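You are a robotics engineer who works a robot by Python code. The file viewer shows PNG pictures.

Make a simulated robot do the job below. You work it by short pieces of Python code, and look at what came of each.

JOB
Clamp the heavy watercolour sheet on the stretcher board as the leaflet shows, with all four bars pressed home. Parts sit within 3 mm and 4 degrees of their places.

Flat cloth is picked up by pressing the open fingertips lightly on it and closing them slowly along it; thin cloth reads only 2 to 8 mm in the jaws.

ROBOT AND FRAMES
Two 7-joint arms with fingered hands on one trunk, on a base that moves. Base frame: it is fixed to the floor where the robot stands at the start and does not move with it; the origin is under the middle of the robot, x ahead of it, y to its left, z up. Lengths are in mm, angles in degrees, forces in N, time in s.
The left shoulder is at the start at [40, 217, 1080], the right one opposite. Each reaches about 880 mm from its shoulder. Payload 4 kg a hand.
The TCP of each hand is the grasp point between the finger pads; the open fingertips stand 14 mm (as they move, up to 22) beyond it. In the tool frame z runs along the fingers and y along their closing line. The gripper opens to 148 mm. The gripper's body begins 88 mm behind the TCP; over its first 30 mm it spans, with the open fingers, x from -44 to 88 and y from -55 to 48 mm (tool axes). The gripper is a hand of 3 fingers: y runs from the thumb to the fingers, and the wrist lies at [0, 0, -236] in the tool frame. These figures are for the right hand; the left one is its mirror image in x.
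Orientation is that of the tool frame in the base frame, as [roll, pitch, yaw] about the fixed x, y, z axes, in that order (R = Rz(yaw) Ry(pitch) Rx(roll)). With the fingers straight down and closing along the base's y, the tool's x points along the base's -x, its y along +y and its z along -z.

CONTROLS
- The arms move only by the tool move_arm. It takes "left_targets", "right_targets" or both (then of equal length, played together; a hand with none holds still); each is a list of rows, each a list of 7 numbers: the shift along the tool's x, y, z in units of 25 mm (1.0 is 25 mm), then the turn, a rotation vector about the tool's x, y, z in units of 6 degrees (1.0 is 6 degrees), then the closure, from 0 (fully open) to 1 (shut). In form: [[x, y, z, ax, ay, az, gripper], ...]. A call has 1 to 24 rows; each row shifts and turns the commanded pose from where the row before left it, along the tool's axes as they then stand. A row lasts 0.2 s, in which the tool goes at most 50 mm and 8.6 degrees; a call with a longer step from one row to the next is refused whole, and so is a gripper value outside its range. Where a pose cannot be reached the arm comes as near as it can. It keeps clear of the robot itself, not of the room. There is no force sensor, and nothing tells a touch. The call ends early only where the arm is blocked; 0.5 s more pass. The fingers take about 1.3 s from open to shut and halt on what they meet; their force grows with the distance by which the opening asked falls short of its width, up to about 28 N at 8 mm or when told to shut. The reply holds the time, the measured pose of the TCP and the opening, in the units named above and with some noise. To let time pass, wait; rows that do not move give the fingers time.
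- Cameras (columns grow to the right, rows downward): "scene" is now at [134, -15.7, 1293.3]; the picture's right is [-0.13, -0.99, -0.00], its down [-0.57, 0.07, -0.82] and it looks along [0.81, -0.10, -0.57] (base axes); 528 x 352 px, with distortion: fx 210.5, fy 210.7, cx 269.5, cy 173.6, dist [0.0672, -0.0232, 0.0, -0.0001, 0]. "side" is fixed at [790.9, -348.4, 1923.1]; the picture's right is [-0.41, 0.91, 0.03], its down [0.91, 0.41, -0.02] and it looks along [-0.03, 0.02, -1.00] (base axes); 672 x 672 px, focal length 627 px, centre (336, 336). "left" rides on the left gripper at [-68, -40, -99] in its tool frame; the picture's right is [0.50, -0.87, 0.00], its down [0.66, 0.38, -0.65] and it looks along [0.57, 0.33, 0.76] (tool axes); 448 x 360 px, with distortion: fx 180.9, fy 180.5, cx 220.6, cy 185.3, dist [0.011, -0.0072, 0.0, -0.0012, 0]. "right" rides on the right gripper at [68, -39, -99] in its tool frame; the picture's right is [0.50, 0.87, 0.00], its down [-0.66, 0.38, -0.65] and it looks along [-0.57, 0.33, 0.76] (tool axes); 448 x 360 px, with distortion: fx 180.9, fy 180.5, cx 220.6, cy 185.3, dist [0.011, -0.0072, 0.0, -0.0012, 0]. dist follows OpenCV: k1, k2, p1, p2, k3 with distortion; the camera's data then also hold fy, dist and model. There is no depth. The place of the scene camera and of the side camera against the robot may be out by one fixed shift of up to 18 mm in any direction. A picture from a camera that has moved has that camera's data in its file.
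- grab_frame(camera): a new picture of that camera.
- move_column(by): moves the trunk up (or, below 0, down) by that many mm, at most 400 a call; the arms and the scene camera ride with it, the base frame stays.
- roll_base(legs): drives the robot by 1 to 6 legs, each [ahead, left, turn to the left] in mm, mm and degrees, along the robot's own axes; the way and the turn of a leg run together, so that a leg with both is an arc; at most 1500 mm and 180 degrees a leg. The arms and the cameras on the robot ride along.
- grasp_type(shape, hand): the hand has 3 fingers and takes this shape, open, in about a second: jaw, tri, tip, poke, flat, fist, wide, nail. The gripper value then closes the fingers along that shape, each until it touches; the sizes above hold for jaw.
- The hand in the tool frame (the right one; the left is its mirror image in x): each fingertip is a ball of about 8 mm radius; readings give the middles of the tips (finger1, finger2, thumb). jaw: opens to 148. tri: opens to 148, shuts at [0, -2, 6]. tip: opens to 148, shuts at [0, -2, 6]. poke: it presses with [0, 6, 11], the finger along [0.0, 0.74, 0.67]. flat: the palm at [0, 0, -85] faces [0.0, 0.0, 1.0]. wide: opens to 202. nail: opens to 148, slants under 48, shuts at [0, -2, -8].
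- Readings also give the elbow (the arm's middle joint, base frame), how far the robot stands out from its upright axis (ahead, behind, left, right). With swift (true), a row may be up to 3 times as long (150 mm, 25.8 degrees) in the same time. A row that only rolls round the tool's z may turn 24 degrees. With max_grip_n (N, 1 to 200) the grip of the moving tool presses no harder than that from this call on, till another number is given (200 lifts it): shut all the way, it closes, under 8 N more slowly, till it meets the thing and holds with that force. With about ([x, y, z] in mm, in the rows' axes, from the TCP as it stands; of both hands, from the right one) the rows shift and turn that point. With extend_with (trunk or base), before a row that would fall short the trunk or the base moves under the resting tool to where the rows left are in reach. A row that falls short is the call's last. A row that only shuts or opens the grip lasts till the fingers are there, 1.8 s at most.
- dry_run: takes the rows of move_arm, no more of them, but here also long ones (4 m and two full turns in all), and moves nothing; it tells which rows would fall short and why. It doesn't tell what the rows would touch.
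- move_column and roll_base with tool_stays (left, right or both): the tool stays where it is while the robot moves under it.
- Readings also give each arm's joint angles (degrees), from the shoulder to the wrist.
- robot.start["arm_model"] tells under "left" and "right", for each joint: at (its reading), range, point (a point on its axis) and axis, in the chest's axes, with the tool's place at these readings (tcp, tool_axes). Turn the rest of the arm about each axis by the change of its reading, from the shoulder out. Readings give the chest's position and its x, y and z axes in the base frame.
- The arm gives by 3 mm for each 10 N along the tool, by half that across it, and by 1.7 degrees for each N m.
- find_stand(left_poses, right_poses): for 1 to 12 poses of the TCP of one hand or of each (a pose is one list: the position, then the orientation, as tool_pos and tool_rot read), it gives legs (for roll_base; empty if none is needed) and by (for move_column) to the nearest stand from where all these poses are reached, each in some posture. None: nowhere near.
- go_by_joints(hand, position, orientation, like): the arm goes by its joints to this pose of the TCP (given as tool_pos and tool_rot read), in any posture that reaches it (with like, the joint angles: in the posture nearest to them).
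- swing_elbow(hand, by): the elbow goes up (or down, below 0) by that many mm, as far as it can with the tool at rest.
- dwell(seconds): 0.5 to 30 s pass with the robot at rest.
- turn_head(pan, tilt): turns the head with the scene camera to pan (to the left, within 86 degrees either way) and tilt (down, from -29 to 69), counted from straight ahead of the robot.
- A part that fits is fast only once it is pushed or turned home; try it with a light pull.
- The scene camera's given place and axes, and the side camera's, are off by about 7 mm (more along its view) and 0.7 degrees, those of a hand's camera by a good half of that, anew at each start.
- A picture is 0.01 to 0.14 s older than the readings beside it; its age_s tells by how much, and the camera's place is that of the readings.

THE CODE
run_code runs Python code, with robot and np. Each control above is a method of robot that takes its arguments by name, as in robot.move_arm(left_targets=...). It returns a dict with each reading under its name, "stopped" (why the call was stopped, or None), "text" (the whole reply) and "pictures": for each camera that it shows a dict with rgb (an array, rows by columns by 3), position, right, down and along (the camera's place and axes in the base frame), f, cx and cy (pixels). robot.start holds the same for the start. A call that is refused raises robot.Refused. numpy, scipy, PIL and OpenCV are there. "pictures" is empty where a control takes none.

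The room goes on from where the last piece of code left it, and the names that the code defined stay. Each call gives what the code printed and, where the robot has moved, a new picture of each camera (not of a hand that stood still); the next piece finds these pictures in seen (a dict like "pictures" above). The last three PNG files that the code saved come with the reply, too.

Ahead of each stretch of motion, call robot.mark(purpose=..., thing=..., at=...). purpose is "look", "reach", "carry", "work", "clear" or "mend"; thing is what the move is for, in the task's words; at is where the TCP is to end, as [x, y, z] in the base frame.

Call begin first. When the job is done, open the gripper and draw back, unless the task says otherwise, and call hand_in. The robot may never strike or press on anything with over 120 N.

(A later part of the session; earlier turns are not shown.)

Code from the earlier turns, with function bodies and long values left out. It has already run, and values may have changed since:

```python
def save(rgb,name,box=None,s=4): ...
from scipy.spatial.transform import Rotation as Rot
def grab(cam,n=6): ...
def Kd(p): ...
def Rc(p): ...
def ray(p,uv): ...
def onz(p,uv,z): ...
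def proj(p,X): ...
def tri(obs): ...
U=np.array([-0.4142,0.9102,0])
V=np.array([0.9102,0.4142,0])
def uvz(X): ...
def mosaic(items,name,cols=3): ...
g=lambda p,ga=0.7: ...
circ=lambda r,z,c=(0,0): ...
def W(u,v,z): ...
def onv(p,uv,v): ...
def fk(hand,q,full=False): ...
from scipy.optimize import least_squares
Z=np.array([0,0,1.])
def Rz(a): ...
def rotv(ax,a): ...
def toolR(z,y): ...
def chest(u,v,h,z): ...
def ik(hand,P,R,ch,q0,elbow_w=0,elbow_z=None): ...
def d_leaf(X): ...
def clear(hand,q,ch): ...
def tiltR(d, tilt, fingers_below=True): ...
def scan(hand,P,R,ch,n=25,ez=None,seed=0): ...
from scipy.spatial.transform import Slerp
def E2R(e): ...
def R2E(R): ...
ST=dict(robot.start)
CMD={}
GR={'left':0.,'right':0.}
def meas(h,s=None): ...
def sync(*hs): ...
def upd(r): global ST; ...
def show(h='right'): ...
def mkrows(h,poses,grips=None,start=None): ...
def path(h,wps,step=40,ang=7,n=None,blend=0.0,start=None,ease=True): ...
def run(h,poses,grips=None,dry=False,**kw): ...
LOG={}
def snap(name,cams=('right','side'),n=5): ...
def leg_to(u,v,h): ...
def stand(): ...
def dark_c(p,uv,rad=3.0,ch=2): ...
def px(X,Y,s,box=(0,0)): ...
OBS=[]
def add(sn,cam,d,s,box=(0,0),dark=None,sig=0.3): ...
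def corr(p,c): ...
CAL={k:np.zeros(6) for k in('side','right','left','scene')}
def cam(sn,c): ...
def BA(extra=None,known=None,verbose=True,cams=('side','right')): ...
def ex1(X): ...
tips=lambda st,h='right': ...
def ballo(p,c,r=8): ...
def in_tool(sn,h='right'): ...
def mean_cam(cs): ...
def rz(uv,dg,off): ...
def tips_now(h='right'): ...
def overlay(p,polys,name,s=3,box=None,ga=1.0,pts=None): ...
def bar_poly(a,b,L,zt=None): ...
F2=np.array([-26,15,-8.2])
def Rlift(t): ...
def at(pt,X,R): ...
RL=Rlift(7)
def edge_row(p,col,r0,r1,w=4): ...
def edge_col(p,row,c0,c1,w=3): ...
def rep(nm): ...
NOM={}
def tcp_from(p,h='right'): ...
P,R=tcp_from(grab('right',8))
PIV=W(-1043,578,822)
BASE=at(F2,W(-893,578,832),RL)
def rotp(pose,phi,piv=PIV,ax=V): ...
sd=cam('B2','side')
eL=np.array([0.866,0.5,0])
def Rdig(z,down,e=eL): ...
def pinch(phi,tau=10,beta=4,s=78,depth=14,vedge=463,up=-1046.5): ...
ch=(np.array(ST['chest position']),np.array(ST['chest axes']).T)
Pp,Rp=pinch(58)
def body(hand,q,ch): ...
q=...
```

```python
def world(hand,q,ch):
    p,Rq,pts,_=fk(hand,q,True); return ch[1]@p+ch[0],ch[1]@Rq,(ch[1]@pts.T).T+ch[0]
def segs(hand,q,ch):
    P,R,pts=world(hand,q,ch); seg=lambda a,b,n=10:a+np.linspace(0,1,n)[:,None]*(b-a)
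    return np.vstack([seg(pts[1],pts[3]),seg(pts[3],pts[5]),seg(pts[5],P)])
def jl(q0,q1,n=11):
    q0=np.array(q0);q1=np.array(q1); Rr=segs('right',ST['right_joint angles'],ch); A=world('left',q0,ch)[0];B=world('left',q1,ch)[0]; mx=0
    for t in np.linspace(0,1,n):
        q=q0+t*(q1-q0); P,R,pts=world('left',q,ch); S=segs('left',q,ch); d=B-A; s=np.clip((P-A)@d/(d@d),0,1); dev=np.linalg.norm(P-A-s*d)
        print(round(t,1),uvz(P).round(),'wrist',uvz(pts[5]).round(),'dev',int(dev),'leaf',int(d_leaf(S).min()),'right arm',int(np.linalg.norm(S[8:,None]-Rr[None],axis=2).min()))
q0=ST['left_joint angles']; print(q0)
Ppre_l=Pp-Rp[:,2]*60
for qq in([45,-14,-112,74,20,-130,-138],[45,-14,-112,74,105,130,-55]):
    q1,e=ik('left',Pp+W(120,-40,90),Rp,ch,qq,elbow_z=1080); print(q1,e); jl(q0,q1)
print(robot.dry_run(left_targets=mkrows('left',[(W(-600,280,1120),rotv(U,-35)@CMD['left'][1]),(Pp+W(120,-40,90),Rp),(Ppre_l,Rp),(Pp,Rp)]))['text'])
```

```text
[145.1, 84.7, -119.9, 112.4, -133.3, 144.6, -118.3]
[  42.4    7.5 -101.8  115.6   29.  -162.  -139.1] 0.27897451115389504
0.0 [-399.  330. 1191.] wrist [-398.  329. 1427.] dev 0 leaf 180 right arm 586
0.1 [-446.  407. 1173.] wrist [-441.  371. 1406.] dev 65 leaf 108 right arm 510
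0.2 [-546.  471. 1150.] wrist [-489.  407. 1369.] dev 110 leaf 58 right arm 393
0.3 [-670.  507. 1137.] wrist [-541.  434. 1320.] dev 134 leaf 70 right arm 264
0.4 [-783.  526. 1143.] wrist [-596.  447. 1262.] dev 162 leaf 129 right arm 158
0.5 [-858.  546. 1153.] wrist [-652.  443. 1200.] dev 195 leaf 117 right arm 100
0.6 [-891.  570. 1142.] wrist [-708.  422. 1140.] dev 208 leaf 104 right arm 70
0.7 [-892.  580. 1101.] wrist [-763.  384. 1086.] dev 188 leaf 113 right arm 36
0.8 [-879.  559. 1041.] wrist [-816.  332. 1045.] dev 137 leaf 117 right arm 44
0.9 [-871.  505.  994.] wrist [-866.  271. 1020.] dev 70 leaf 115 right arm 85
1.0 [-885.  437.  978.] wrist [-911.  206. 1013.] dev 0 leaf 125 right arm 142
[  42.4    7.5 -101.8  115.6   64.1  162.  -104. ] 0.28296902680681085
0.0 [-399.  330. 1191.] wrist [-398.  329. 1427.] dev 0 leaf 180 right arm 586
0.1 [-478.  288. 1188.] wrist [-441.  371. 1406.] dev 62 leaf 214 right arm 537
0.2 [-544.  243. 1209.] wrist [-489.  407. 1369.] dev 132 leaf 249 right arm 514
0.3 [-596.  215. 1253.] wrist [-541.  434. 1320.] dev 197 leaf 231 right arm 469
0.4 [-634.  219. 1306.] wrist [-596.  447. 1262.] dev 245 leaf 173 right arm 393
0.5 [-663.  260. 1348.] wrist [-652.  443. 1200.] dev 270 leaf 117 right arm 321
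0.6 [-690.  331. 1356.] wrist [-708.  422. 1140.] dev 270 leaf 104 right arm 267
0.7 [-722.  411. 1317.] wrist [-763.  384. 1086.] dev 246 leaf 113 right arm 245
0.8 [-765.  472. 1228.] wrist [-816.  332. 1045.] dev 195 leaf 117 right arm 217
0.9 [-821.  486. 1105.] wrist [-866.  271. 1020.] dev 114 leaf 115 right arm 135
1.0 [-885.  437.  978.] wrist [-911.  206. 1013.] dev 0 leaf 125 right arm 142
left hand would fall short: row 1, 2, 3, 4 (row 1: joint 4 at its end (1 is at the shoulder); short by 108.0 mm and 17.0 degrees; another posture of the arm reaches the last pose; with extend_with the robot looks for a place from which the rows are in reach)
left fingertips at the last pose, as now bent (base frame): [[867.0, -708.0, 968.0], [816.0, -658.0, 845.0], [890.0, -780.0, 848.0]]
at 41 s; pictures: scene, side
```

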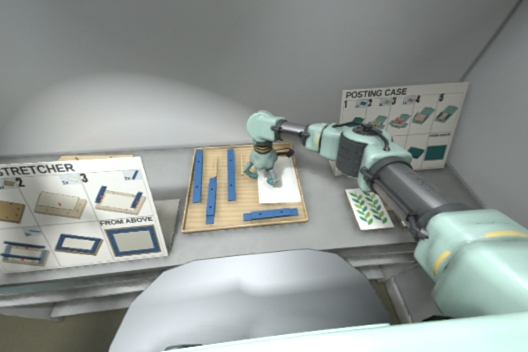

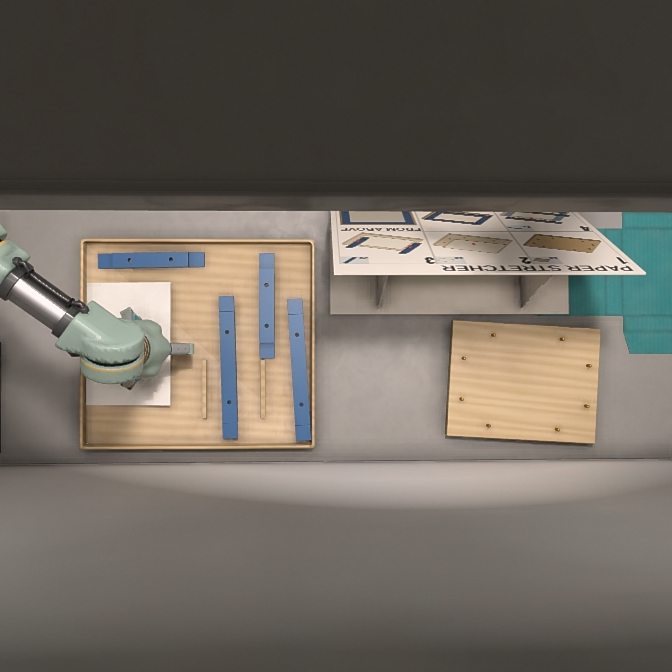

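```python
add('A6','right',dict(l1b=(114,674),l1a=(437,804),l2b=(122,805)),3,(0,0),3,0.3)
add('A6','right',dict(shFL=(100,433),shNL=(752,764)),3,(0,0),None,0.5)
add('B0','right',dict(l1a=(250.5,267.5),l2a=(244.5,296.5)),1,(0,0),3,0.3)
add('A3','right',dict(shNL=(453,829)),6,(120,90),None,0.4)
X=BA(ex1)
def bn(phi): b=U*np.cos(np.radians(phi))+Z*np.sin(np.radians(phi)); return b,np.cross(V,b)
PHI=50; b_,n_=bn(PHI); print(uvz(n_))
zl=-b_*np.cos(np.radians(20))+V*np.sin(np.radians(20)); RLp=toolR(zl,-n_)
PLp=W(-1045,490,822)+136*b_
def both(pl,pr,gl=None,gr=None,dry=False,**kw):
    rl=mkrows('left',pl,gl); rr=mkrows('right',pr,gr); assert len(rl)==len(rr)
    if dry: r=robot.dry_run(left_targets=rl[:24],right_targets=rr[:24]); print(r['text']); return r
    for i in range(0,len(rl),24):
        r=upd(robot.move_arm(left_targets=rl[i:i+24],right_targets=rr[i:i+24],**kw)); j=min(i+24,len(rl))-1
        if r.get('stopped'): print(r['text']); sync(); return r
        CMD['left']=pl[j];CMD['right']=pr[j];GR['left']=rl[j][6];GR['right']=rr[j][6]
    return r
R0l=CMD['left'][1]; sl=Slerp([0,1],Rot.from_matrix([R0l,RLp]))
pl=path('left',[(W(-700,390,1165),sl(0.45).as_matrix()),(PLp-zl*170,sl(0.9).as_matrix()),(PLp-zl*70,RLp)],n=24,blend=60)
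def raise_pose(a): 
    P,R=rotp(BASE,a); return (P-bn(a)[0]*1.5*(a-6)/44,R)
ang=6+(PHI-6)*np.r_[0.5-0.5*np.cos(np.linspace(0,np.pi,21)[1:]),np.ones(4)]
pr=[raise_pose(a) for a in ang]
both(pl,pr,dry=True)
ql=ST['left_joint angles'];qr=ST['right_joint angles']
for i in list(range(0,24,3))+[23]:
    ql,e=ik('left',*pl[i],ch,ql); qr,e2=ik('right',*pr[i],ch,qr); S=segs('left',ql,ch);Rr=segs('right',qr,ch)
    print(i,ql,round(e,1),clear('left',ql,ch),int(np.linalg.norm(S[8:,None]-Rr[None],axis=2).min()))
ql,e=ik('left',PLp,RLp,ch,ql);print(ql,e,clear('left',ql,ch))
```

```text
cost 183.77131661188486 70
side [-1.8, -0.37, 10.6, -0.39, -0.02, 0.05] +- [5.79, 6.06, 3.87, 0.32, 0.31, 0.18]
right [-1.48, 1.65, -1.44, -0.22, 0.22, -0.03] +- [1.08, 1.34, 2.33, 0.09, 0.13, 0.14]
l1a [-798.5  550.1  834.8] +- [0.7 0.7 2.5]
l1b [-794.7  669.7  834.7] +- [0.8 1.  2.5]
l2a [-679.3  554.1  834.4] +- [0.9 0.8 2.5]
l2b [-671.6  673.8  834.7] +- [0.9 1.  2.5]
s1a [-966.   432.9  834.7] +- [1.  0.7 2.5]
s1b [-896.   431.6  834.7] +- [0.9 0.7 2.5]
s2a [-731.6  469.   834.7] +- [0.8 0.6 2.5]
s2b [-731.1  539.1  834.7] +- [0.8 0.7 2.5]
shFL [-892.9  676.8  823.4] +- [0.8 1.2 2.5]
shNL [-889.5  466.5  823.4] +- [0.9 0.7 2.5]
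shNR [-1037.5   465.2   823.4] +- [1.3 1.1 2.5]
[('A1', 'right', 's1a', [0.45, 0.36]), ('A1', 'right', 'shNL', [-0.39, -0.65]), ('B0', 'right', 'l1a', [0.25, -0.44]), ('B0', 'right', 'l2a', [-4.78, 20.64]), ('A3', 'right', 'shNL', [0.32, 0.77])]
[-0.8 -0.   0.6]
every row is in reach
left fingertips at the last pose, as now bent (base frame): [[850.0, -573.0, 964.0], [741.0, -657.0, 927.0], [835.0, -701.0, 1025.0]]
right fingertips at the last pose, as now bent (base frame): [[912.0, -671.0, 910.0], [922.0, -630.0, 941.0], [959.0, -649.0, 910.0]]
0 [ 142.6   83.7 -118.6  113.7 -128.5  139.8 -112.2] 0.0 {'up': 447, 'fore': 362, 'hand': 234, 'wall': 436, 'elbow': [-300.0, 97.0, 1323.0]} 574
3 [ 134.1   78.6 -112.2  121.  -111.4  121.5  -87.3] 0.0 {'up': 433, 'fore': 352, 'hand': 221, 'wall': 430, 'elbow': [-308.0, 124.0, 1340.0]} 511
6 [ 126.4   71.7 -106.4  126.6 -101.8  105.3  -66.6] 0.0 {'up': 411, 'fore': 341, 'hand': 209, 'wall': 425, 'elbow': [-322.0, 164.0, 1356.0]} 464
9 [ 119.4   63.2 -101.1  130.3  -98.6   91.8  -48.1] 0.0 {'up': 383, 'fore': 328, 'hand': 195, 'wall': 419, 'elbow': [-348.0, 214.0, 1368.0]} 423
12 [ 111.    55.3  -97.8  133.  -103.4   79.4  -30.7] 0.0 {'up': 343, 'fore': 298, 'hand': 180, 'wall': 415, 'elbow': [-377.0, 263.0, 1358.0]} 372
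15 [  99.1   48.8  -96.2  134.7 -118.3   68.8  -14. ] 0.0 {'up': 285, 'fore': 249, 'hand': 172, 'wall': 413, 'elbow': [-406.0, 305.0, 1317.0]} 306
18 [  85.8   41.8  -95.   132.3 -137.6   63.2   -1.5] 0.0 {'up': 217, 'fore': 195, 'hand': 184, 'wall': 409, 'elbow': [-440.0, 336.0, 1255.0]} 234
21 [  75.7   33.8  -95.2  123.3 -149.4   58.9    2.7] 0.0 {'up': 164, 'fore': 144, 'hand': 185, 'wall': 391, 'elbow': [-483.0, 354.0, 1198.0]} 162
23 [  72.6   31.3  -95.2  119.4 -152.    56.7    3.3] 0.0 {'up': 151, 'fore': 130, 'hand': 184, 'wall': 384, 'elbow': [-497.0, 356.0, 1179.0]} 139
[  67.7   23.4  -96.   106.6 -153.3   51.6    2.3] 0.0005472055071388767 {'up': 126, 'fore': 105, 'hand': 201, 'wall': 360, 'elbow': [-544.0, 364.0, 1145.0]}
at 41 s; pictures: scene, side
```

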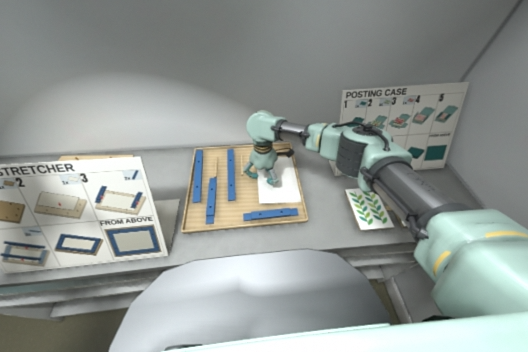

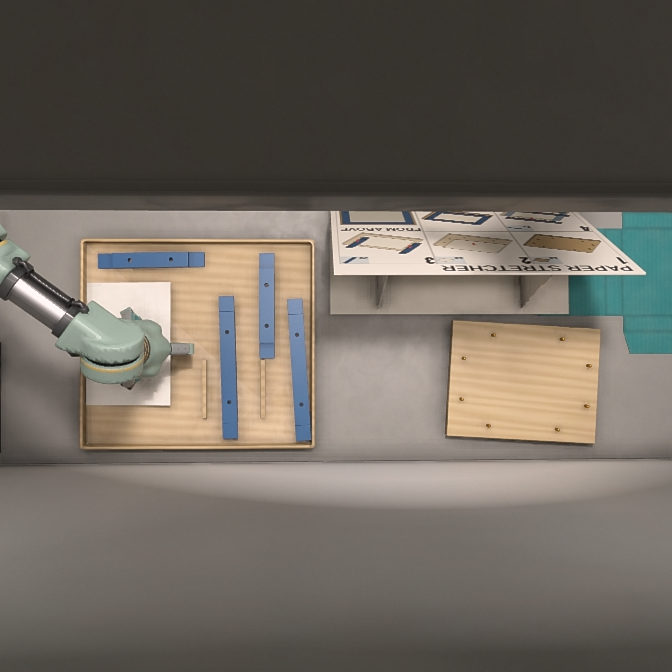

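```python
OBS[:]=[o for o in OBS if not(o[0]=='B0' and o[2]=='l2a')]
X=BA(ex1,verbose=False); print({k:CAL[k].round(2).tolist() for k in CAL},uvz(X['shNL']),uvz(X['s1a']))
robot.mark(purpose='reach',thing='raised long edge of the watercolour sheet',at=PLp.tolist())
pl=path('left',[(W(-700,385,1170),sl(0.45).as_matrix()),(PLp-zl*170+W(0,0,10),sl(0.9).as_matrix())],n=16,blend=60)
ang=6+(25-6)*np.r_[np.zeros(6),0.5-0.5*np.cos(np.linspace(0,np.pi,11)[1:])]
r=both(pl,[raise_pose(a) for a in ang],gl=np.minimum(np.linspace(0,1.1,17)[1:],0.72)); show('left'); show('right')
s=snap('C0',('right','side','left','scene'),3); print(edge_row(s['right'],150,178,235),edge_row(LOG['B2']['right'],150,178,235))
```

```text
{'side': [-1.96, 1.08, 11.67, -0.32, -0.02, 0.12], 'right': [-0.86, 1.39, -0.23, -0.15, 0.14, -0.02], 'left': [0.0, 0.0, 0.0, 0.0, 0.0, 0.0], 'scene': [0.0, 0.0, 0.0, 0.0, 0.0, 0.0]} [-889.5  466.3  822.3] [-965.8  432.7  833.7]
t 45.9 left uvz [-856.2  433.6 1058.2] err uvz [-1.3  1.7 -0.4] rot err [-0.   0.   0.1] w 42.2 
  tips [[-26.0, 13.8, 5.2], [25.3, 13.9, 4.3], [-0.3, -27.3, 6.2]] 
  q [89.3, 40.9, -98.3, 133.4, -138.6, 60.8, 3.3] elbow [-449.4  337.9 1275.3] chest z 1281.4
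t 45.9 right uvz [-937.9  577.3  877.4] err uvz [-0.  -0.7  0.3] rot err [-0.4  0.   0. ] w 43.4 
  tips [[25.7, 15.2, -8.8], [-26.3, 14.6, -8.0], [0.0, -30.2, -8.1]] 
  q [66.3, 19.9, -79.5, 68.4, 105.8, -83.7, -81.4] elbow [-1196.7   369.   1144.9] chest z 1281.4
206.90498840277706 199.90403319685043
at 46 s; pictures: scene, right, left, side
```

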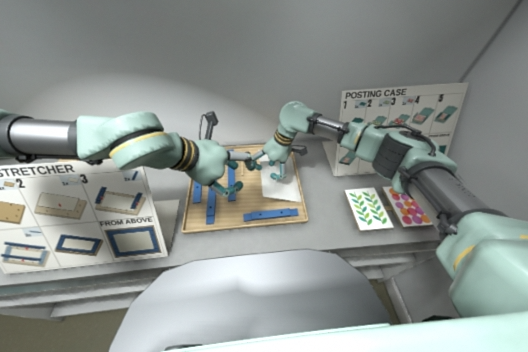

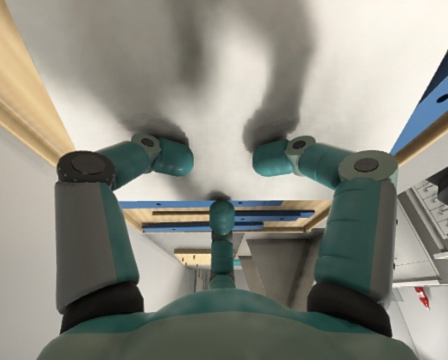

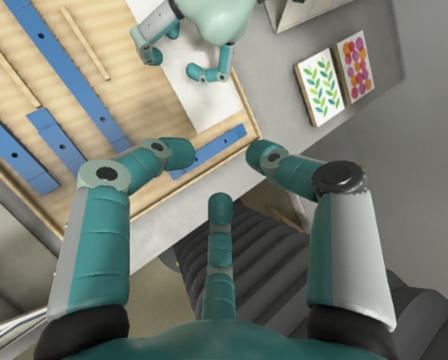

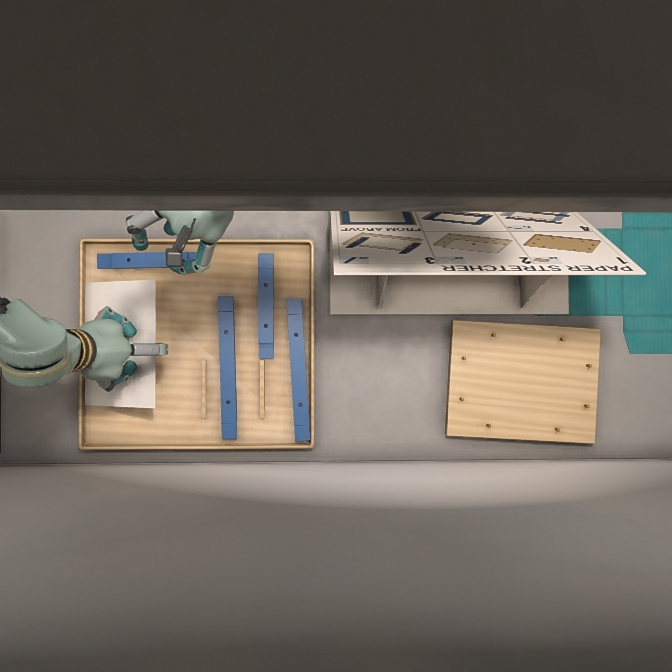

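```python
pl=path('left',[(PLp-zl*55,RLp)],n=10)
ang=25+(PHI-25)*np.r_[0.5-0.5*np.cos(np.linspace(0,np.pi,10)[1:]),1]
r=both(pl,[raise_pose(a) for a in ang]); show('left'); show('right')
s=snap('C1',('right','side','left','scene'),3)
def sheet_poly(phi,up=-1046,v0=464,zp=822):
    b,n=bn(phi); o=W(up,v0,zp); return np.array([o,o+148*b,o+148*b+210*V,o+210*V,o])
def dense(Pl,n=10): return np.vstack([np.linspace(Pl[i],Pl[i+1],n) for i in range(len(Pl)-1)])
TL=tips(ST,'left'); print('left tips',uvz(TL))
p=cam('C1','left'); overlay(p,[dense(sheet_poly(50))]+[ballo(p,t) for t in TL],'a.png',3,None,0.7)
p=cam('C1','side'); overlay(p,[dense(sheet_poly(50))]+[ballo(p,t) for t in TL],'b.png',5,(20,205,260,445),0.9)
```

```text
t 48.3 left uvz [-926.5  473.   964.9] err uvz [-2.2  1.8 -0.9] rot err [-0.1  0.1  0.1] w 42.2 
  tips [[-26.0, 13.8, 5.2], [25.3, 13.9, 4.3], [-0.3, -27.3, 6.2]] 
  q [75.5, 29.4, -100.2, 117.7, -153.5, 53.2, 8.6] elbow [-508.1  363.5 1191.5] chest z 1279.5
t 48.3 right uvz [-971.3  577.5  916.3] err uvz [ 0.3 -0.5  0.6] rot err [-0.4 -0.3 -0.1] w 44.5 
  tips [[25.7, 15.2, -8.8], [-27.6, 16.2, -7.2], [0.0, -30.2, -8.1]] 
  q [57.7, 30.6, -63.7, 69.6, 122.6, -78.3, -104.3] elbow [-1260.5   326.6  1115.1] chest z 1279.5
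left tips [[-913.4  499.3  959.1]
 [-924.   450.7  946.3]
 [-951.2  475.4  978. ]]
at 48 s; pictures: scene, right, left, side, a.png, b.png
```

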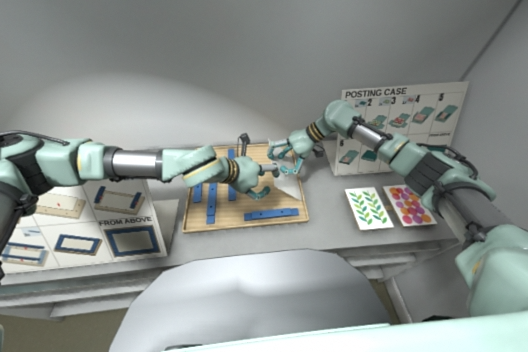

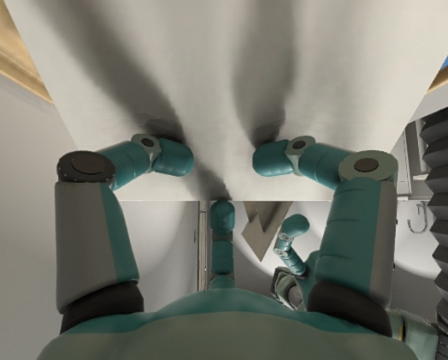

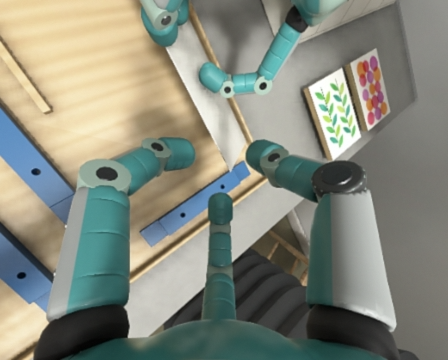

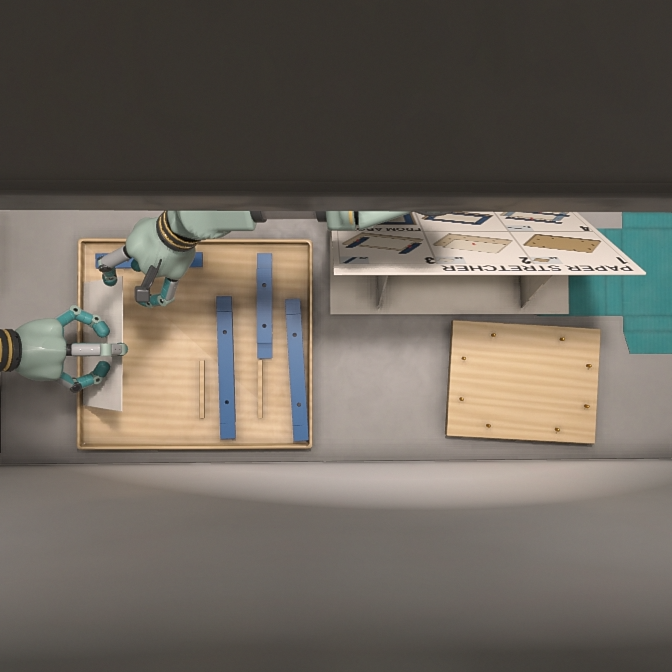

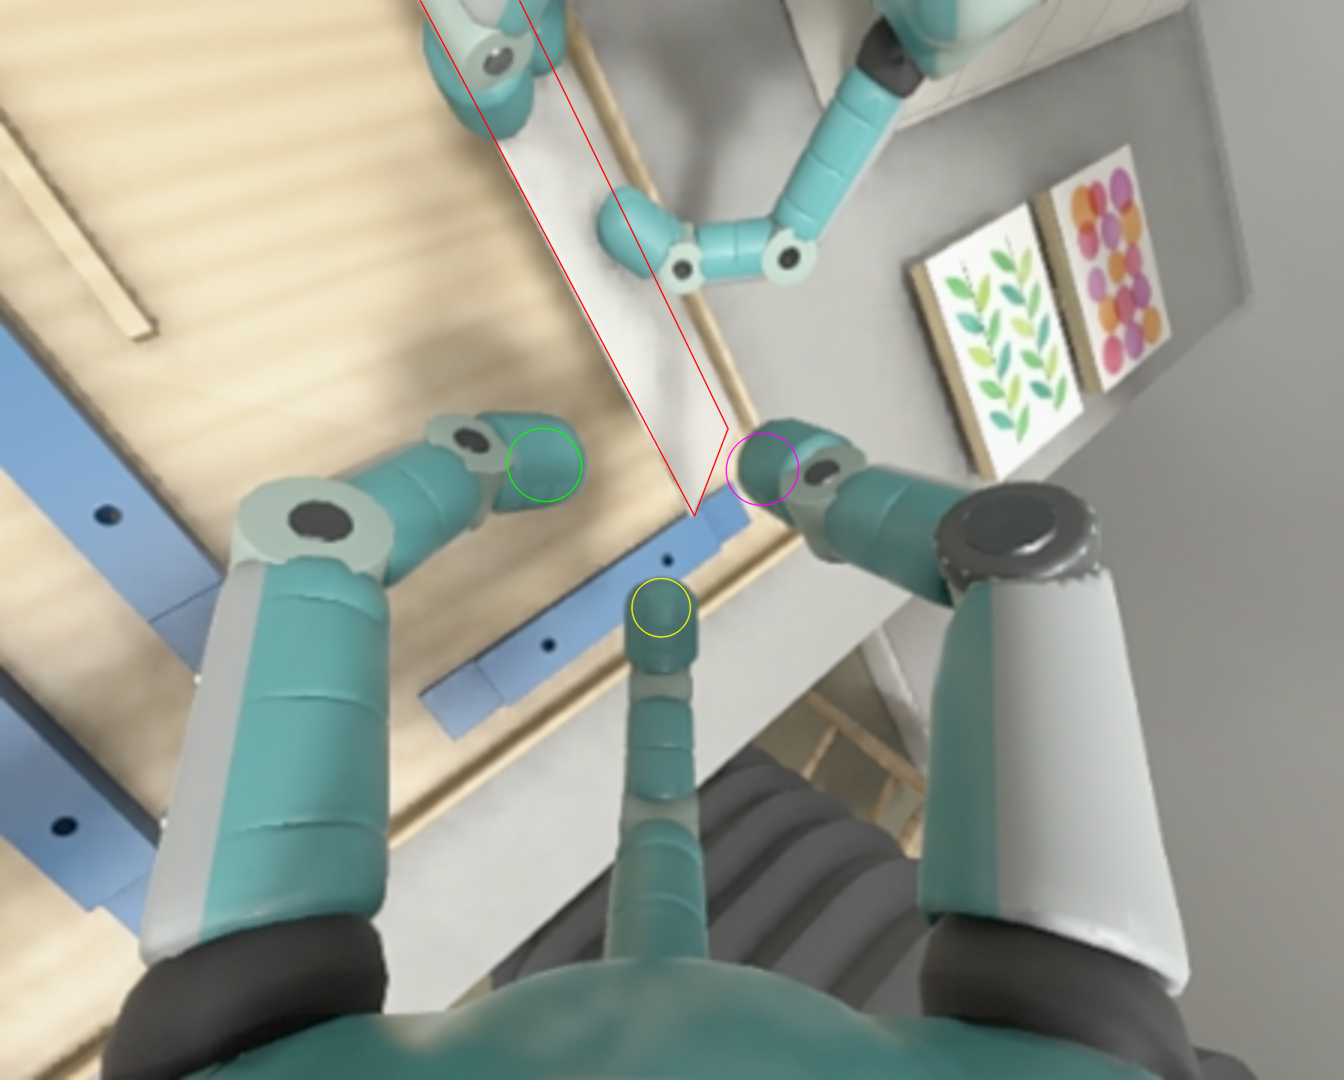

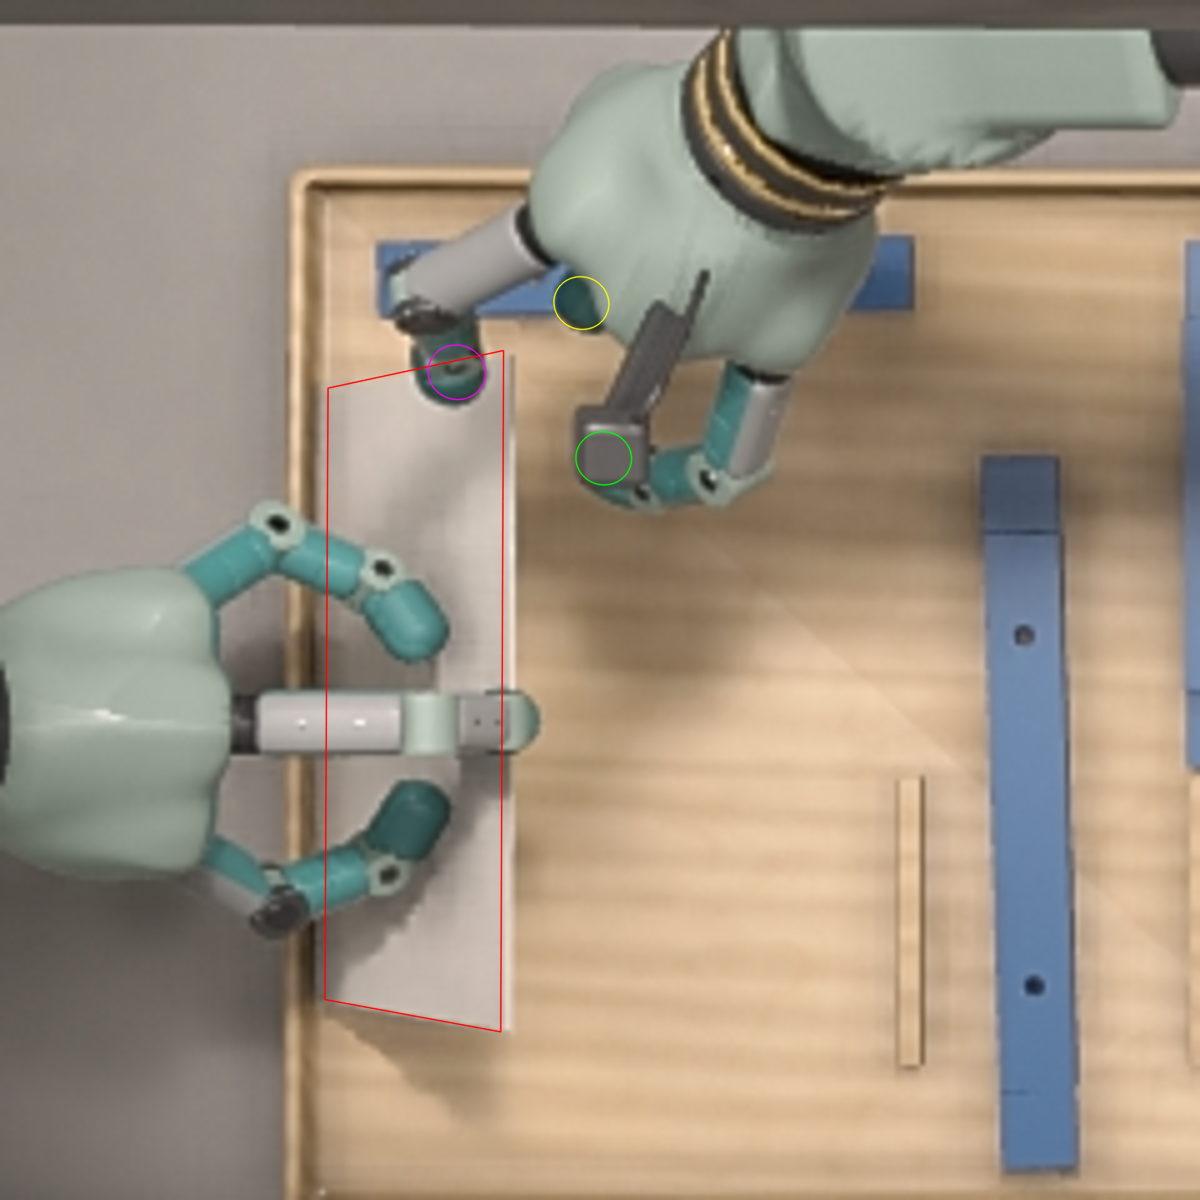

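```python
def sheet_corners(c,R): return np.array([c+R@[sx*105,sy*74,0] for sx,sy in[(-1,-1),(-1,1),(1,1),(1,-1)]])  # x along the long side, y across, z normal
def fit_sheet(obs,c0,R0,pri=(20,10),extra=None):
    def un(x): return c0+x[:3],Rot.from_rotvec(np.radians(x[3:])).as_matrix()@R0
    def f(x):
        c,R=un(x); C=sheet_corners(c,R); e=[x[:3]/pri[0],x[3:]/pri[1]]
        for p,k,uv,sg in obs:
            if np.isscalar(k): e.append((proj(p,C[k])[0]-uv)/sg)
            else:
                nrm=np.cross(C[k[0]]-p['position'],C[k[1]]-p['position']); nrm/=np.linalg.norm(nrm); e.append(np.atleast_1d(ray(p,uv)@nrm*p['f']/sg))
        if extra: e.append(extra(c,R))
        return np.concatenate(e)
    s=least_squares(f,np.zeros(6),loss='soft_l1',f_scale=2); print('fit cost',round(s.cost,1),'sd',np.sqrt(np.diag(np.linalg.inv(s.jac.T@s.jac))).round(2).tolist()); return un(s.x)
sd=cam('C1','side'); lf=cam('C1','left'); rt=cam('C1','right'); b0,n0=bn(49)
obs=[(sd,1,px(514,355,5,(20,205)),.4),(sd,2,px(512,1030,5,(20,205)),.4),(sd,0,px(321,391,5,(20,205)),.6),(sd,3,px(318,1005,5,(20,205)),.6),(lf,1,px(690,518,3),2.5),(lf,(1,2),px(497,145,3),2.5),(rt,(1,2),[(150,200.3),(300,200.5)],1.),(rt,(0,1),[(410,141),(442,10)],2.5)]
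cS,RS=fit_sheet(obs[:-1],W(-1047,569,822)+74*b0,np.stack([V,b0,n0],1),extra=lambda c,R:(sheet_corners(c,R)[[0,3],2]-822)/1.0)
CS=sheet_corners(cS,RS); print(uvz(CS),np.degrees(np.arcsin(RS[2,1])))
a_,b_,n_=RS.T
zl=-b_*np.cos(np.radians(20))+a_*np.sin(np.radians(20)); RLp=toolR(zl,-n_)
PLp=CS[1]+27*a_-14*b_-2.8*n_; print(uvz(PLp))
offL=meas('left')[0]-CMD['left'][0]
robot.mark(purpose='reach',thing='raised long edge of the watercolour sheet',at=PLp.tolist())
r=run('left',path('left',[(PLp-offL-zl*25,RLp),(PLp-offL,RLp)],step=16)); show('left')
s=snap('C2',('right','side','left'),3); TL=tips(ST,'left'); print('tips in sheet axes from the corner',(TL-CS[1])@RS)
p=cam('C2','left'); overlay(p,[dense(CS[[0,1,2,3,0]])]+[ballo(p,t) for t in TL],'a.png',3,None,0.7)
```

```text
fit cost 4.3 sd [0.44, 0.45, 0.51, 0.29, 0.28, 0.2]
[[-1047.8   465.3   822.4]
 [ -948.8   464.6   932.5]
 [ -948.2   674.6   933.2]
 [-1047.1   675.3   823.1]] 48.04979244306153
[-956.   491.7  920.3]
t 50.7 left uvz [-956.   490.7  921.7] err uvz [-2.2  0.9  0.5] rot err [-0.1  0.   0.1] w 42.2 
  tips [[-26.0, 13.8, 5.2], [25.3, 13.9, 4.3], [-0.3, -27.3, 6.2]] 
  q [68.9, 24.7, -99.1, 107.5, -155.2, 47.1, 7.8] elbow [-538.6  365.  1152.8] chest z 1279.5
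tips in sheet axes from the corner [[ 52.3  -8.9 -15.6]
 [  3.7 -25.6 -15.9]
 [ 28.4 -18.8  25.4]]
at 51 s; pictures: scene, left, side, a.png
```

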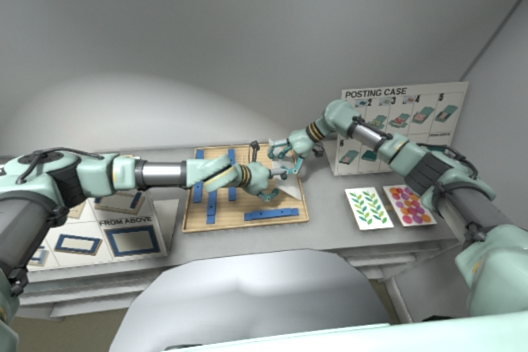

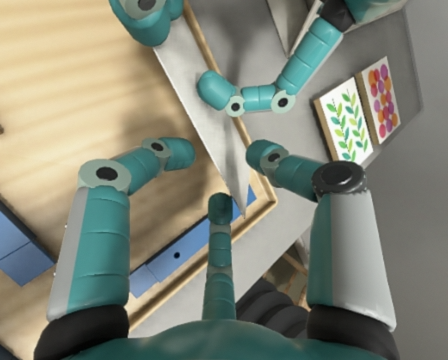

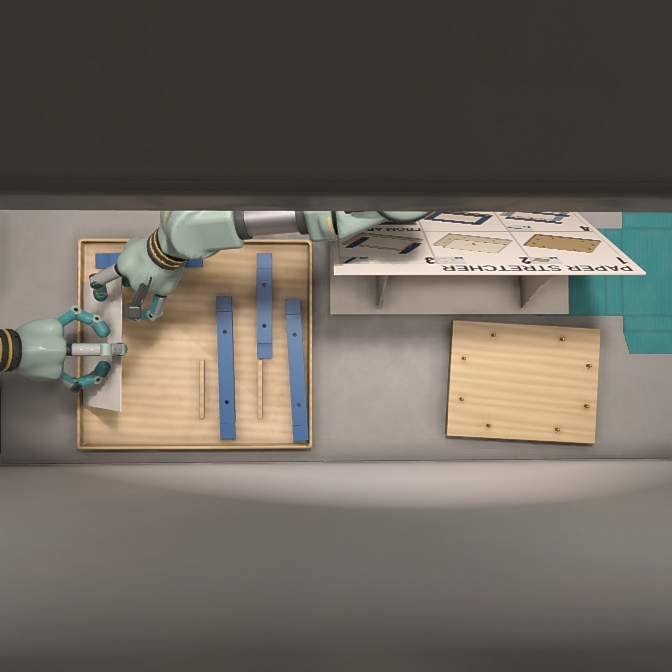

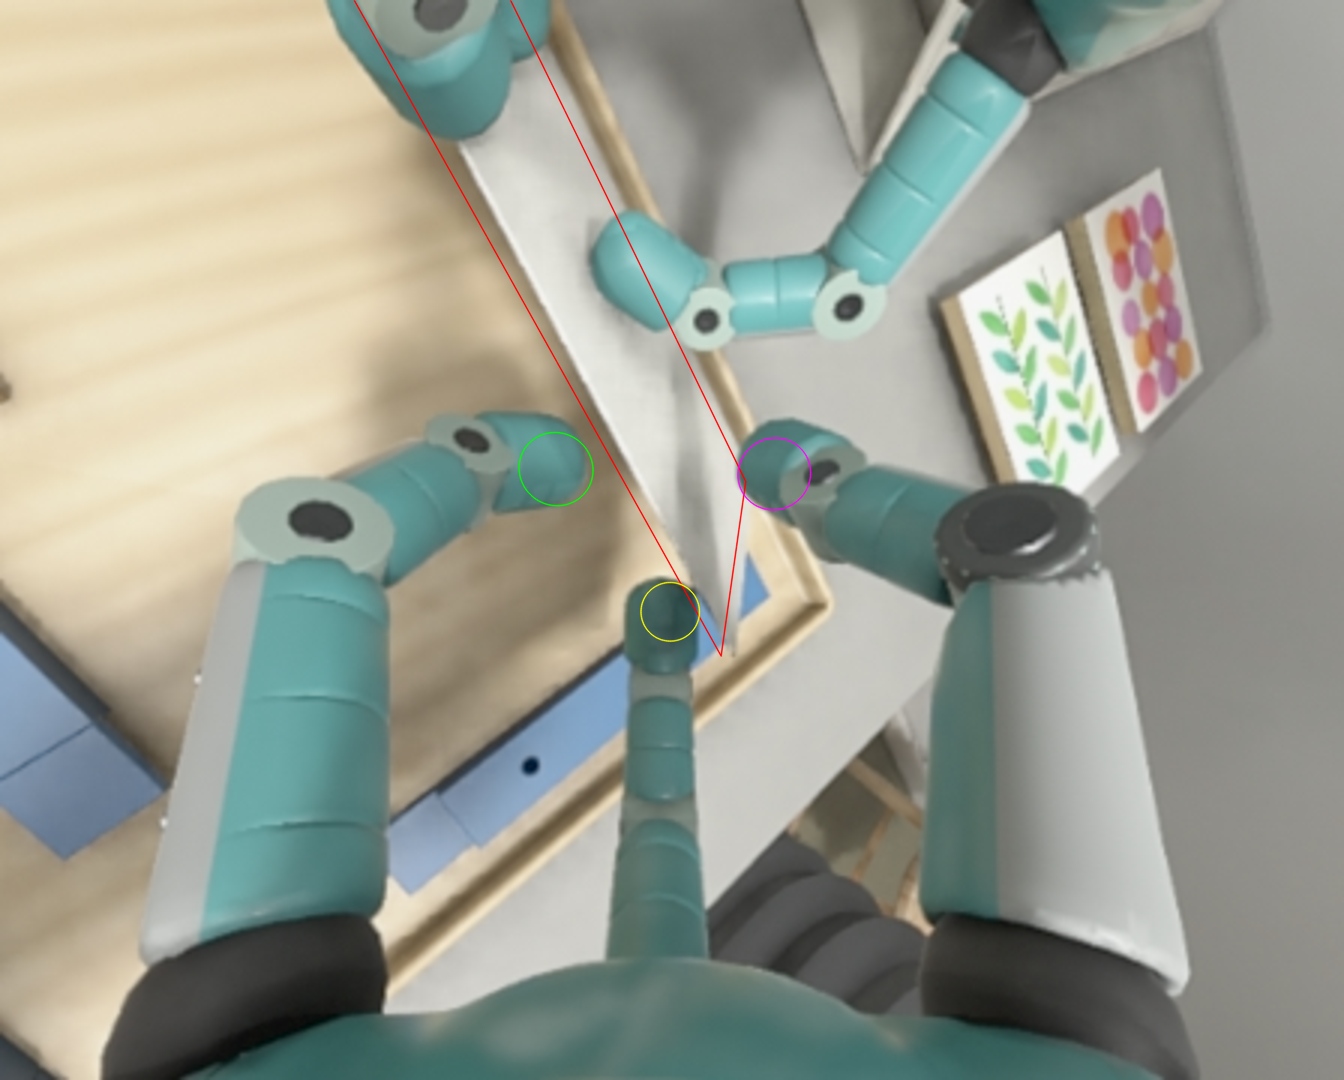

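```python
c=CMD['left']
r=run('left',[(c[0]+n_*0.7,c[1]),(c[0]+n_*1.2,c[1]),(c[0]+n_*1.2,c[1]),(c[0]+n_*1.2,c[1])],grips=[0.8,0.88,0.95,1.0]); show('left'); show('right')
s=snap('C3',('right','side','left'),3); TL=tips_now('left'); print('tips in sheet axes from the corner',(TL-CS[1])@RS)
p=cam('C3','left'); overlay(p,[dense(CS[[0,1,2,3,0]])]+[ballo(p,t) for t in TL],'a.png',5,(100,20,340,260),0.7)
save(g(s['right'],0.7),'b.png',(130,110,400,300),4.5)
```

```text
t 53.2 left uvz [-956.3  492.2  920.8] err uvz [-1.5  2.4 -1.2] rot err [-0.3 -0.1  0. ] w 8.9 
  tips [[-3.8, 3.2, 3.1], [5.7, 3.2, 1.6], [0.3, -6.7, 3.1]] 
  q [69.0, 24.7, -99.0, 107.6, -155.3, 47.3, 7.8] elbow [-538.6  365.  1152.8] chest z 1279.2
t 53.2 right uvz [-973.1  577.7  914.4] err uvz [-1.5 -0.3 -1.3] rot err [-0.2 -0.1  0. ] w 43.6 
  tips [[25.7, 15.2, -8.8], [-26.1, 14.8, -8.0], [0.0, -30.2, -8.1]] 
  q [57.6, 30.7, -63.7, 69.5, 122.5, -78.4, -104.5] elbow [-1258.3   324.7  1115.5] chest z 1279.2
tips in sheet axes from the corner [[ 31.2 -14.5  -4.3]
 [ 21.9 -16.7  -4.7]
 [ 27.5 -16.2   5.1]]
at 53 s; pictures: scene, right, left, side, a.png, b.png
```

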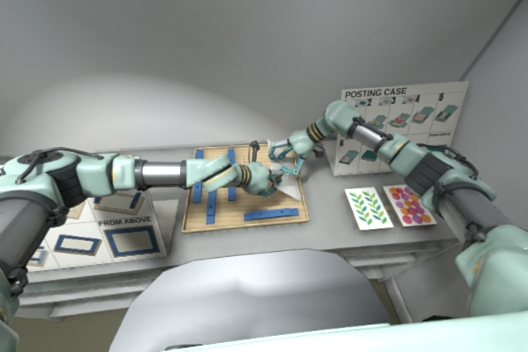

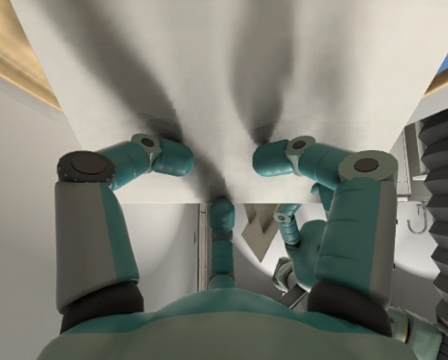

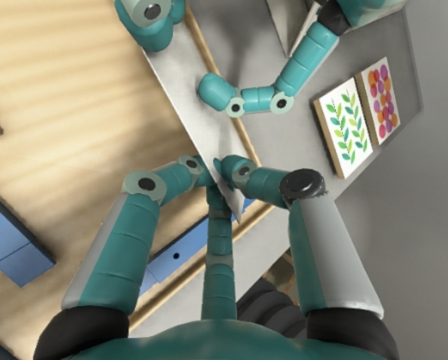

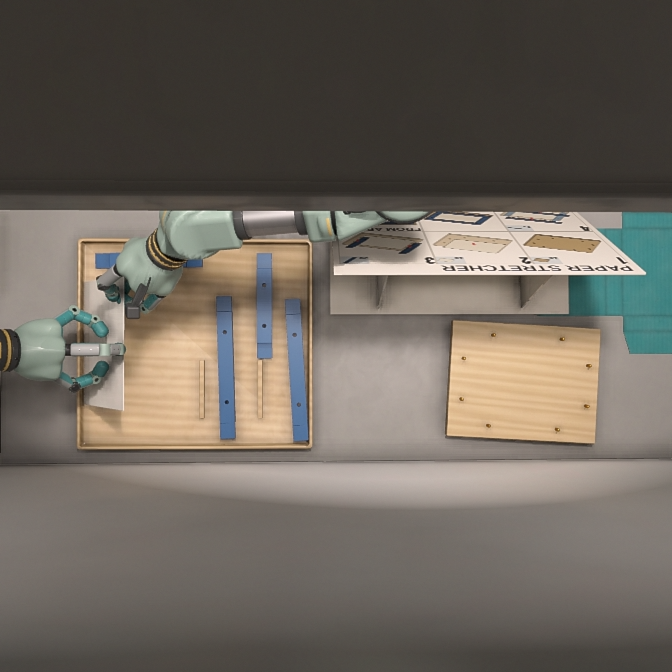

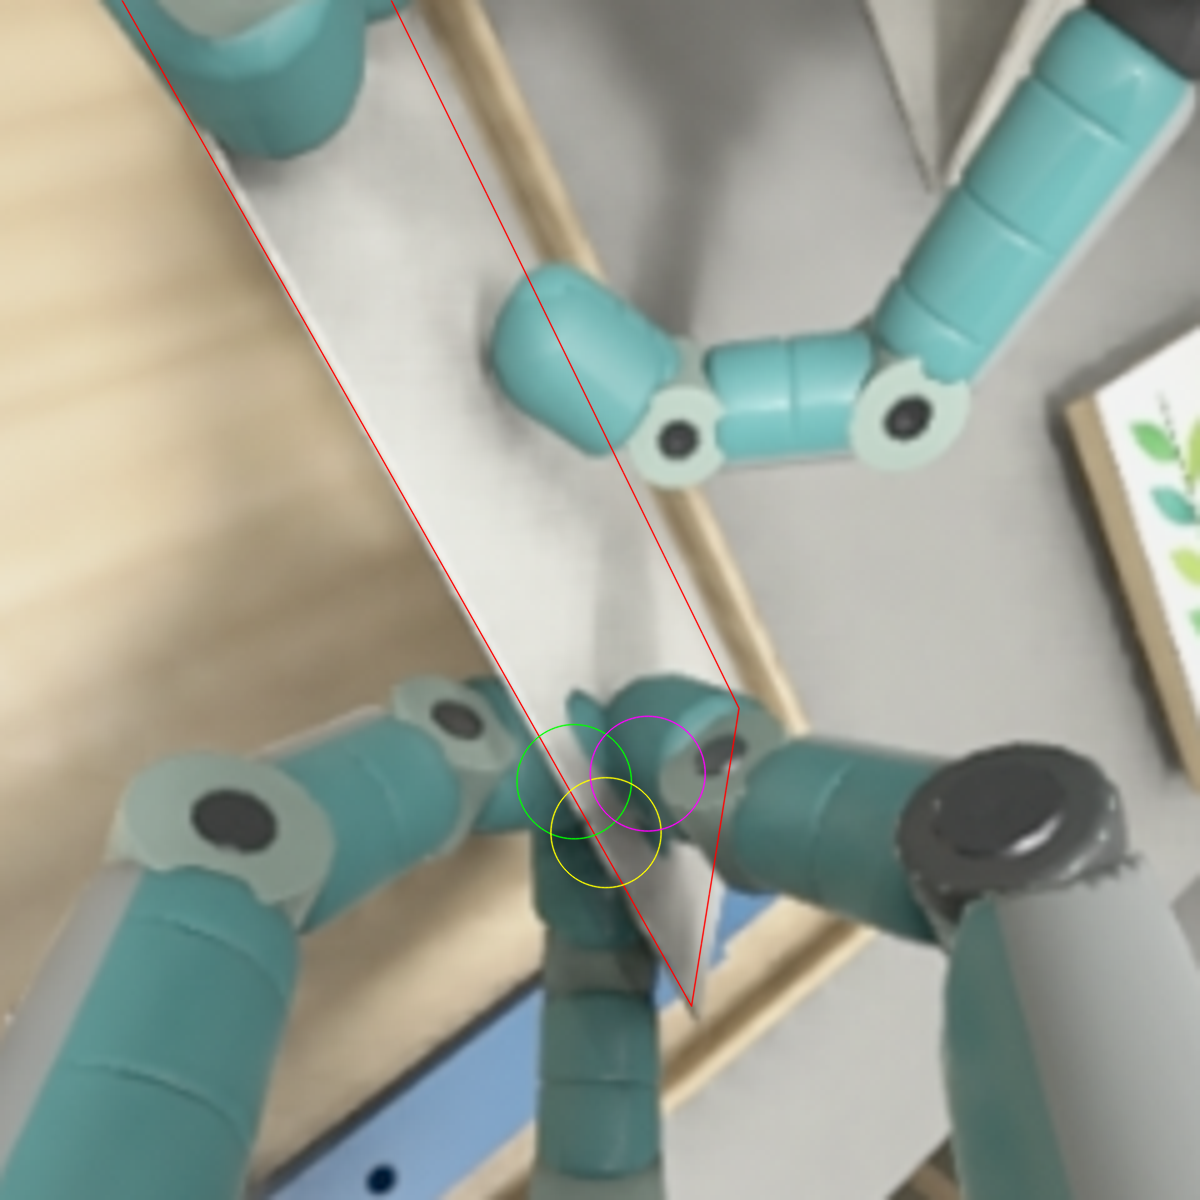

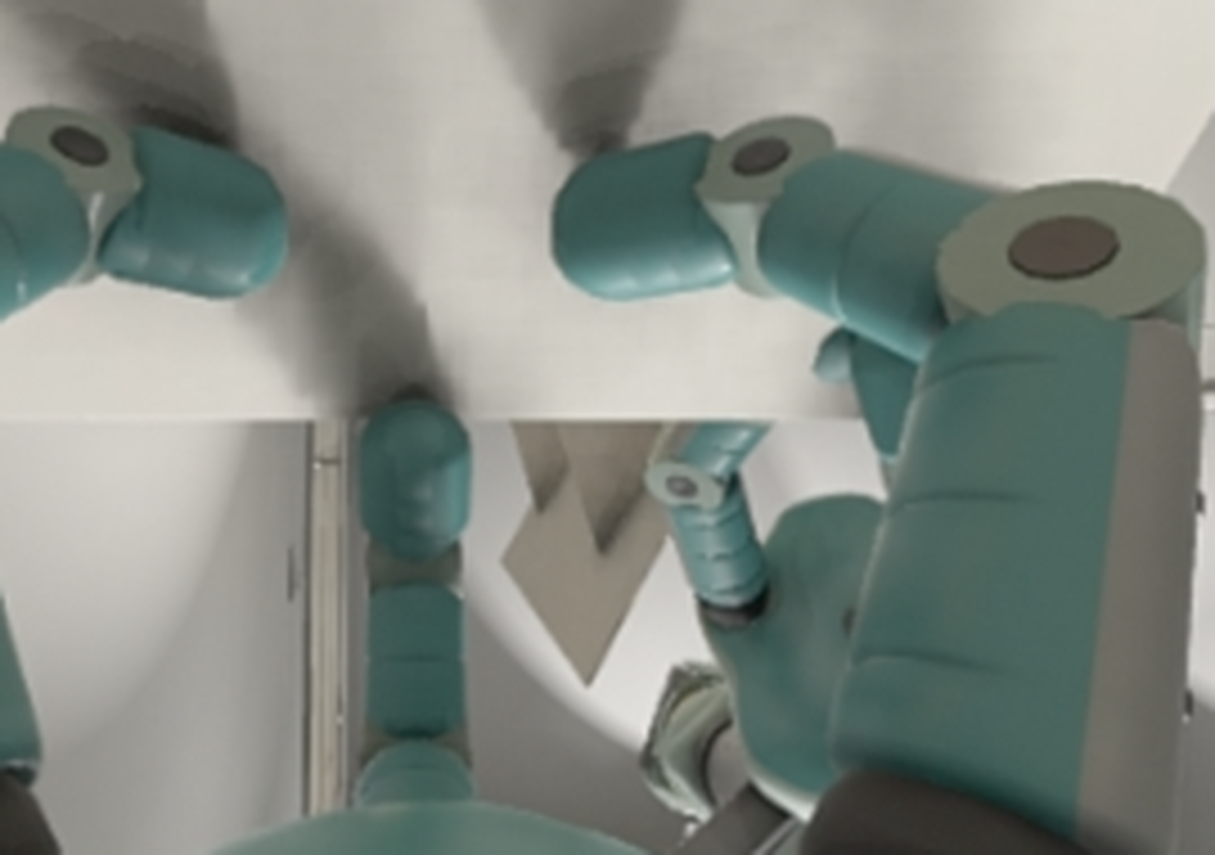

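```python
sd=cam('C3','side')
save(LOG['C3']['side']['rgb'],'a.png',(50,250,170,430),6)
PL,RLm=meas('left'); relS=(RLm.T@(cS-PL),RLm.T@RS)
eF2=np.array([-0.866,0.5,0])
def sheetR(yaw,pitch,roll):
    a=Rz(yaw)@(V*np.cos(np.radians(pitch))-Z*np.sin(np.radians(pitch))); b0=Rz(yaw)@U; R=np.stack([a,b0,np.cross(a,b0)],1); return rotv(a,roll)@R
def left_for(c,R): Rl=R@relS[1].T; return (c-Rl@relS[0],Rl)
def right_for(c,R,depth=16,back=0): return (c+R@[-105+depth-back,0,-2.8],Rdig(R[:,0],-R[:,2],eF2))
ch=(np.array(ST['chest position']),np.array(ST['chest axes']).T)
for yaw,pitch,roll,mid in [(30,20,50,(-990,500,1000)),(35,20,65,(-990,500,1000)),(25,25,60,(-990,520,1020)),(30,15,75,(-980,510,980)),(20,30,70,(-990,520,1020))]:
    R=sheetR(yaw,pitch,roll); c=W(*mid)+105*R[:,0]; C=sheet_corners(c,R)
    ql,e=ik('left',*left_for(c,R),ch,ST['left_joint angles'],elbow_z=1230); qr,e2=ik('right',*right_for(c,R),ch,[60,25,-90,100,60,-70,-100],elbow_z=1100)
    qr2,e3=ik('right',*right_for(c,R,back=60),ch,qr)
    print((yaw,pitch,roll),'min z',C[:,2].min().round(),'max v',uvz(C)[:,1].max().round(),'\n L',ql,round(e,1),clear('left',ql,ch),body('left',ql,ch),'\n R',qr,round(e2,1),body('right',qr,ch),qr2)
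```

```text
(30, 20, 50) min z 875.0 max v 678.0 
 L [  81.5   23.9  -90.4  111.3 -141.6   70.    29.1] 0.0 {'up': 164, 'fore': 155, 'hand': 239, 'wall': 340, 'elbow': [-545.0, 388.0, 1228.0]} [[378.0, 339.0, -49.0], [420.0, 62.0, -57.0]] 
 R [  44.7   49.2  -79.   128.1    3.3  -57.1 -101.2] 0.0 [[224.0, -473.0, -179.0], [312.0, -209.0, -204.0]] [ 41.5  57.  -78.6 138.8   2.1 -60.6 -99.3]
(35, 20, 65) min z 865.0 max v 663.0 
 L [  81.2   15.1  -82.3   99.8 -137.9   92.5   10.6] 0.0 {'up': 157, 'fore': 156, 'hand': 286, 'wall': 308, 'elbow': [-599.0, 402.0, 1229.0]} [[393.0, 284.0, -49.0], [452.0, 13.0, -19.0]] 
 R [ 42.5  50.8 -74.7 126.5   5.5 -47.2 -95.4] 0.0 [[213.0, -480.0, -179.0], [322.0, -223.0, -203.0]] [ 39.   59.5 -73.4 136.5   3.7 -48.7 -92.9]
(25, 25, 60) min z 873.0 max v 701.0 
 L [  80.9   17.4  -79.4   91.4 -124.4   83.4   -4.3] 0.0 {'up': 158, 'fore': 155, 'hand': 270, 'wall': 260, 'elbow': [-584.0, 399.0, 1229.0]} [[390.0, 299.0, -49.0], [500.0, 45.0, -14.0]] 
 R [ 47.3  45.4 -73.4 129.1  20.8 -70.1 -94.6] 0.0 [[246.0, -455.0, -179.0], [330.0, -189.0, -166.0]] [ 45.5  51.6 -72.3 141.   23.  -76.9 -91.4]
(30, 15, 75) min z 857.0 max v 692.0 
 L [  81.4    8.5  -81.9   88.5 -140.8  103.    -8.7] 0.0 {'up': 155, 'fore': 155, 'hand': 307, 'wall': 280, 'elbow': [-641.0, 408.0, 1229.0]} [[398.0, 242.0, -48.0], [480.0, -23.0, -21.0]] 
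 R [ 47.7  46.9 -88.2 122.  -13.4 -54.9 -62.3] 0.0 [[238.0, -461.0, -180.0], [317.0, -201.0, -241.0]] [ 44.2  54.5 -88.6 132.3 -15.6 -58.4 -61.6]
(20, 30, 70) min z 855.0 max v 715.0 
 L [  80.7    7.7  -73.5   71.  -124.2  101.4  -31.7] 0.0 {'up': 156, 'fore': 156, 'hand': 305, 'wall': 202, 'elbow': [-645.0, 408.0, 1229.0]} [[398.0, 239.0, -48.0], [558.0, 15.0, -1.0]] 
 R [ 49.6  42.1 -72.9 130.1  30.7 -83.5 -79.8] 0.0 [[263.0, -439.0, -179.0], [332.0, -170.0, -148.0]] [ 42.4  44.5 -63.  142.   37.4 -94.2 -81. ]
at 53 s; pictures: a.png
```

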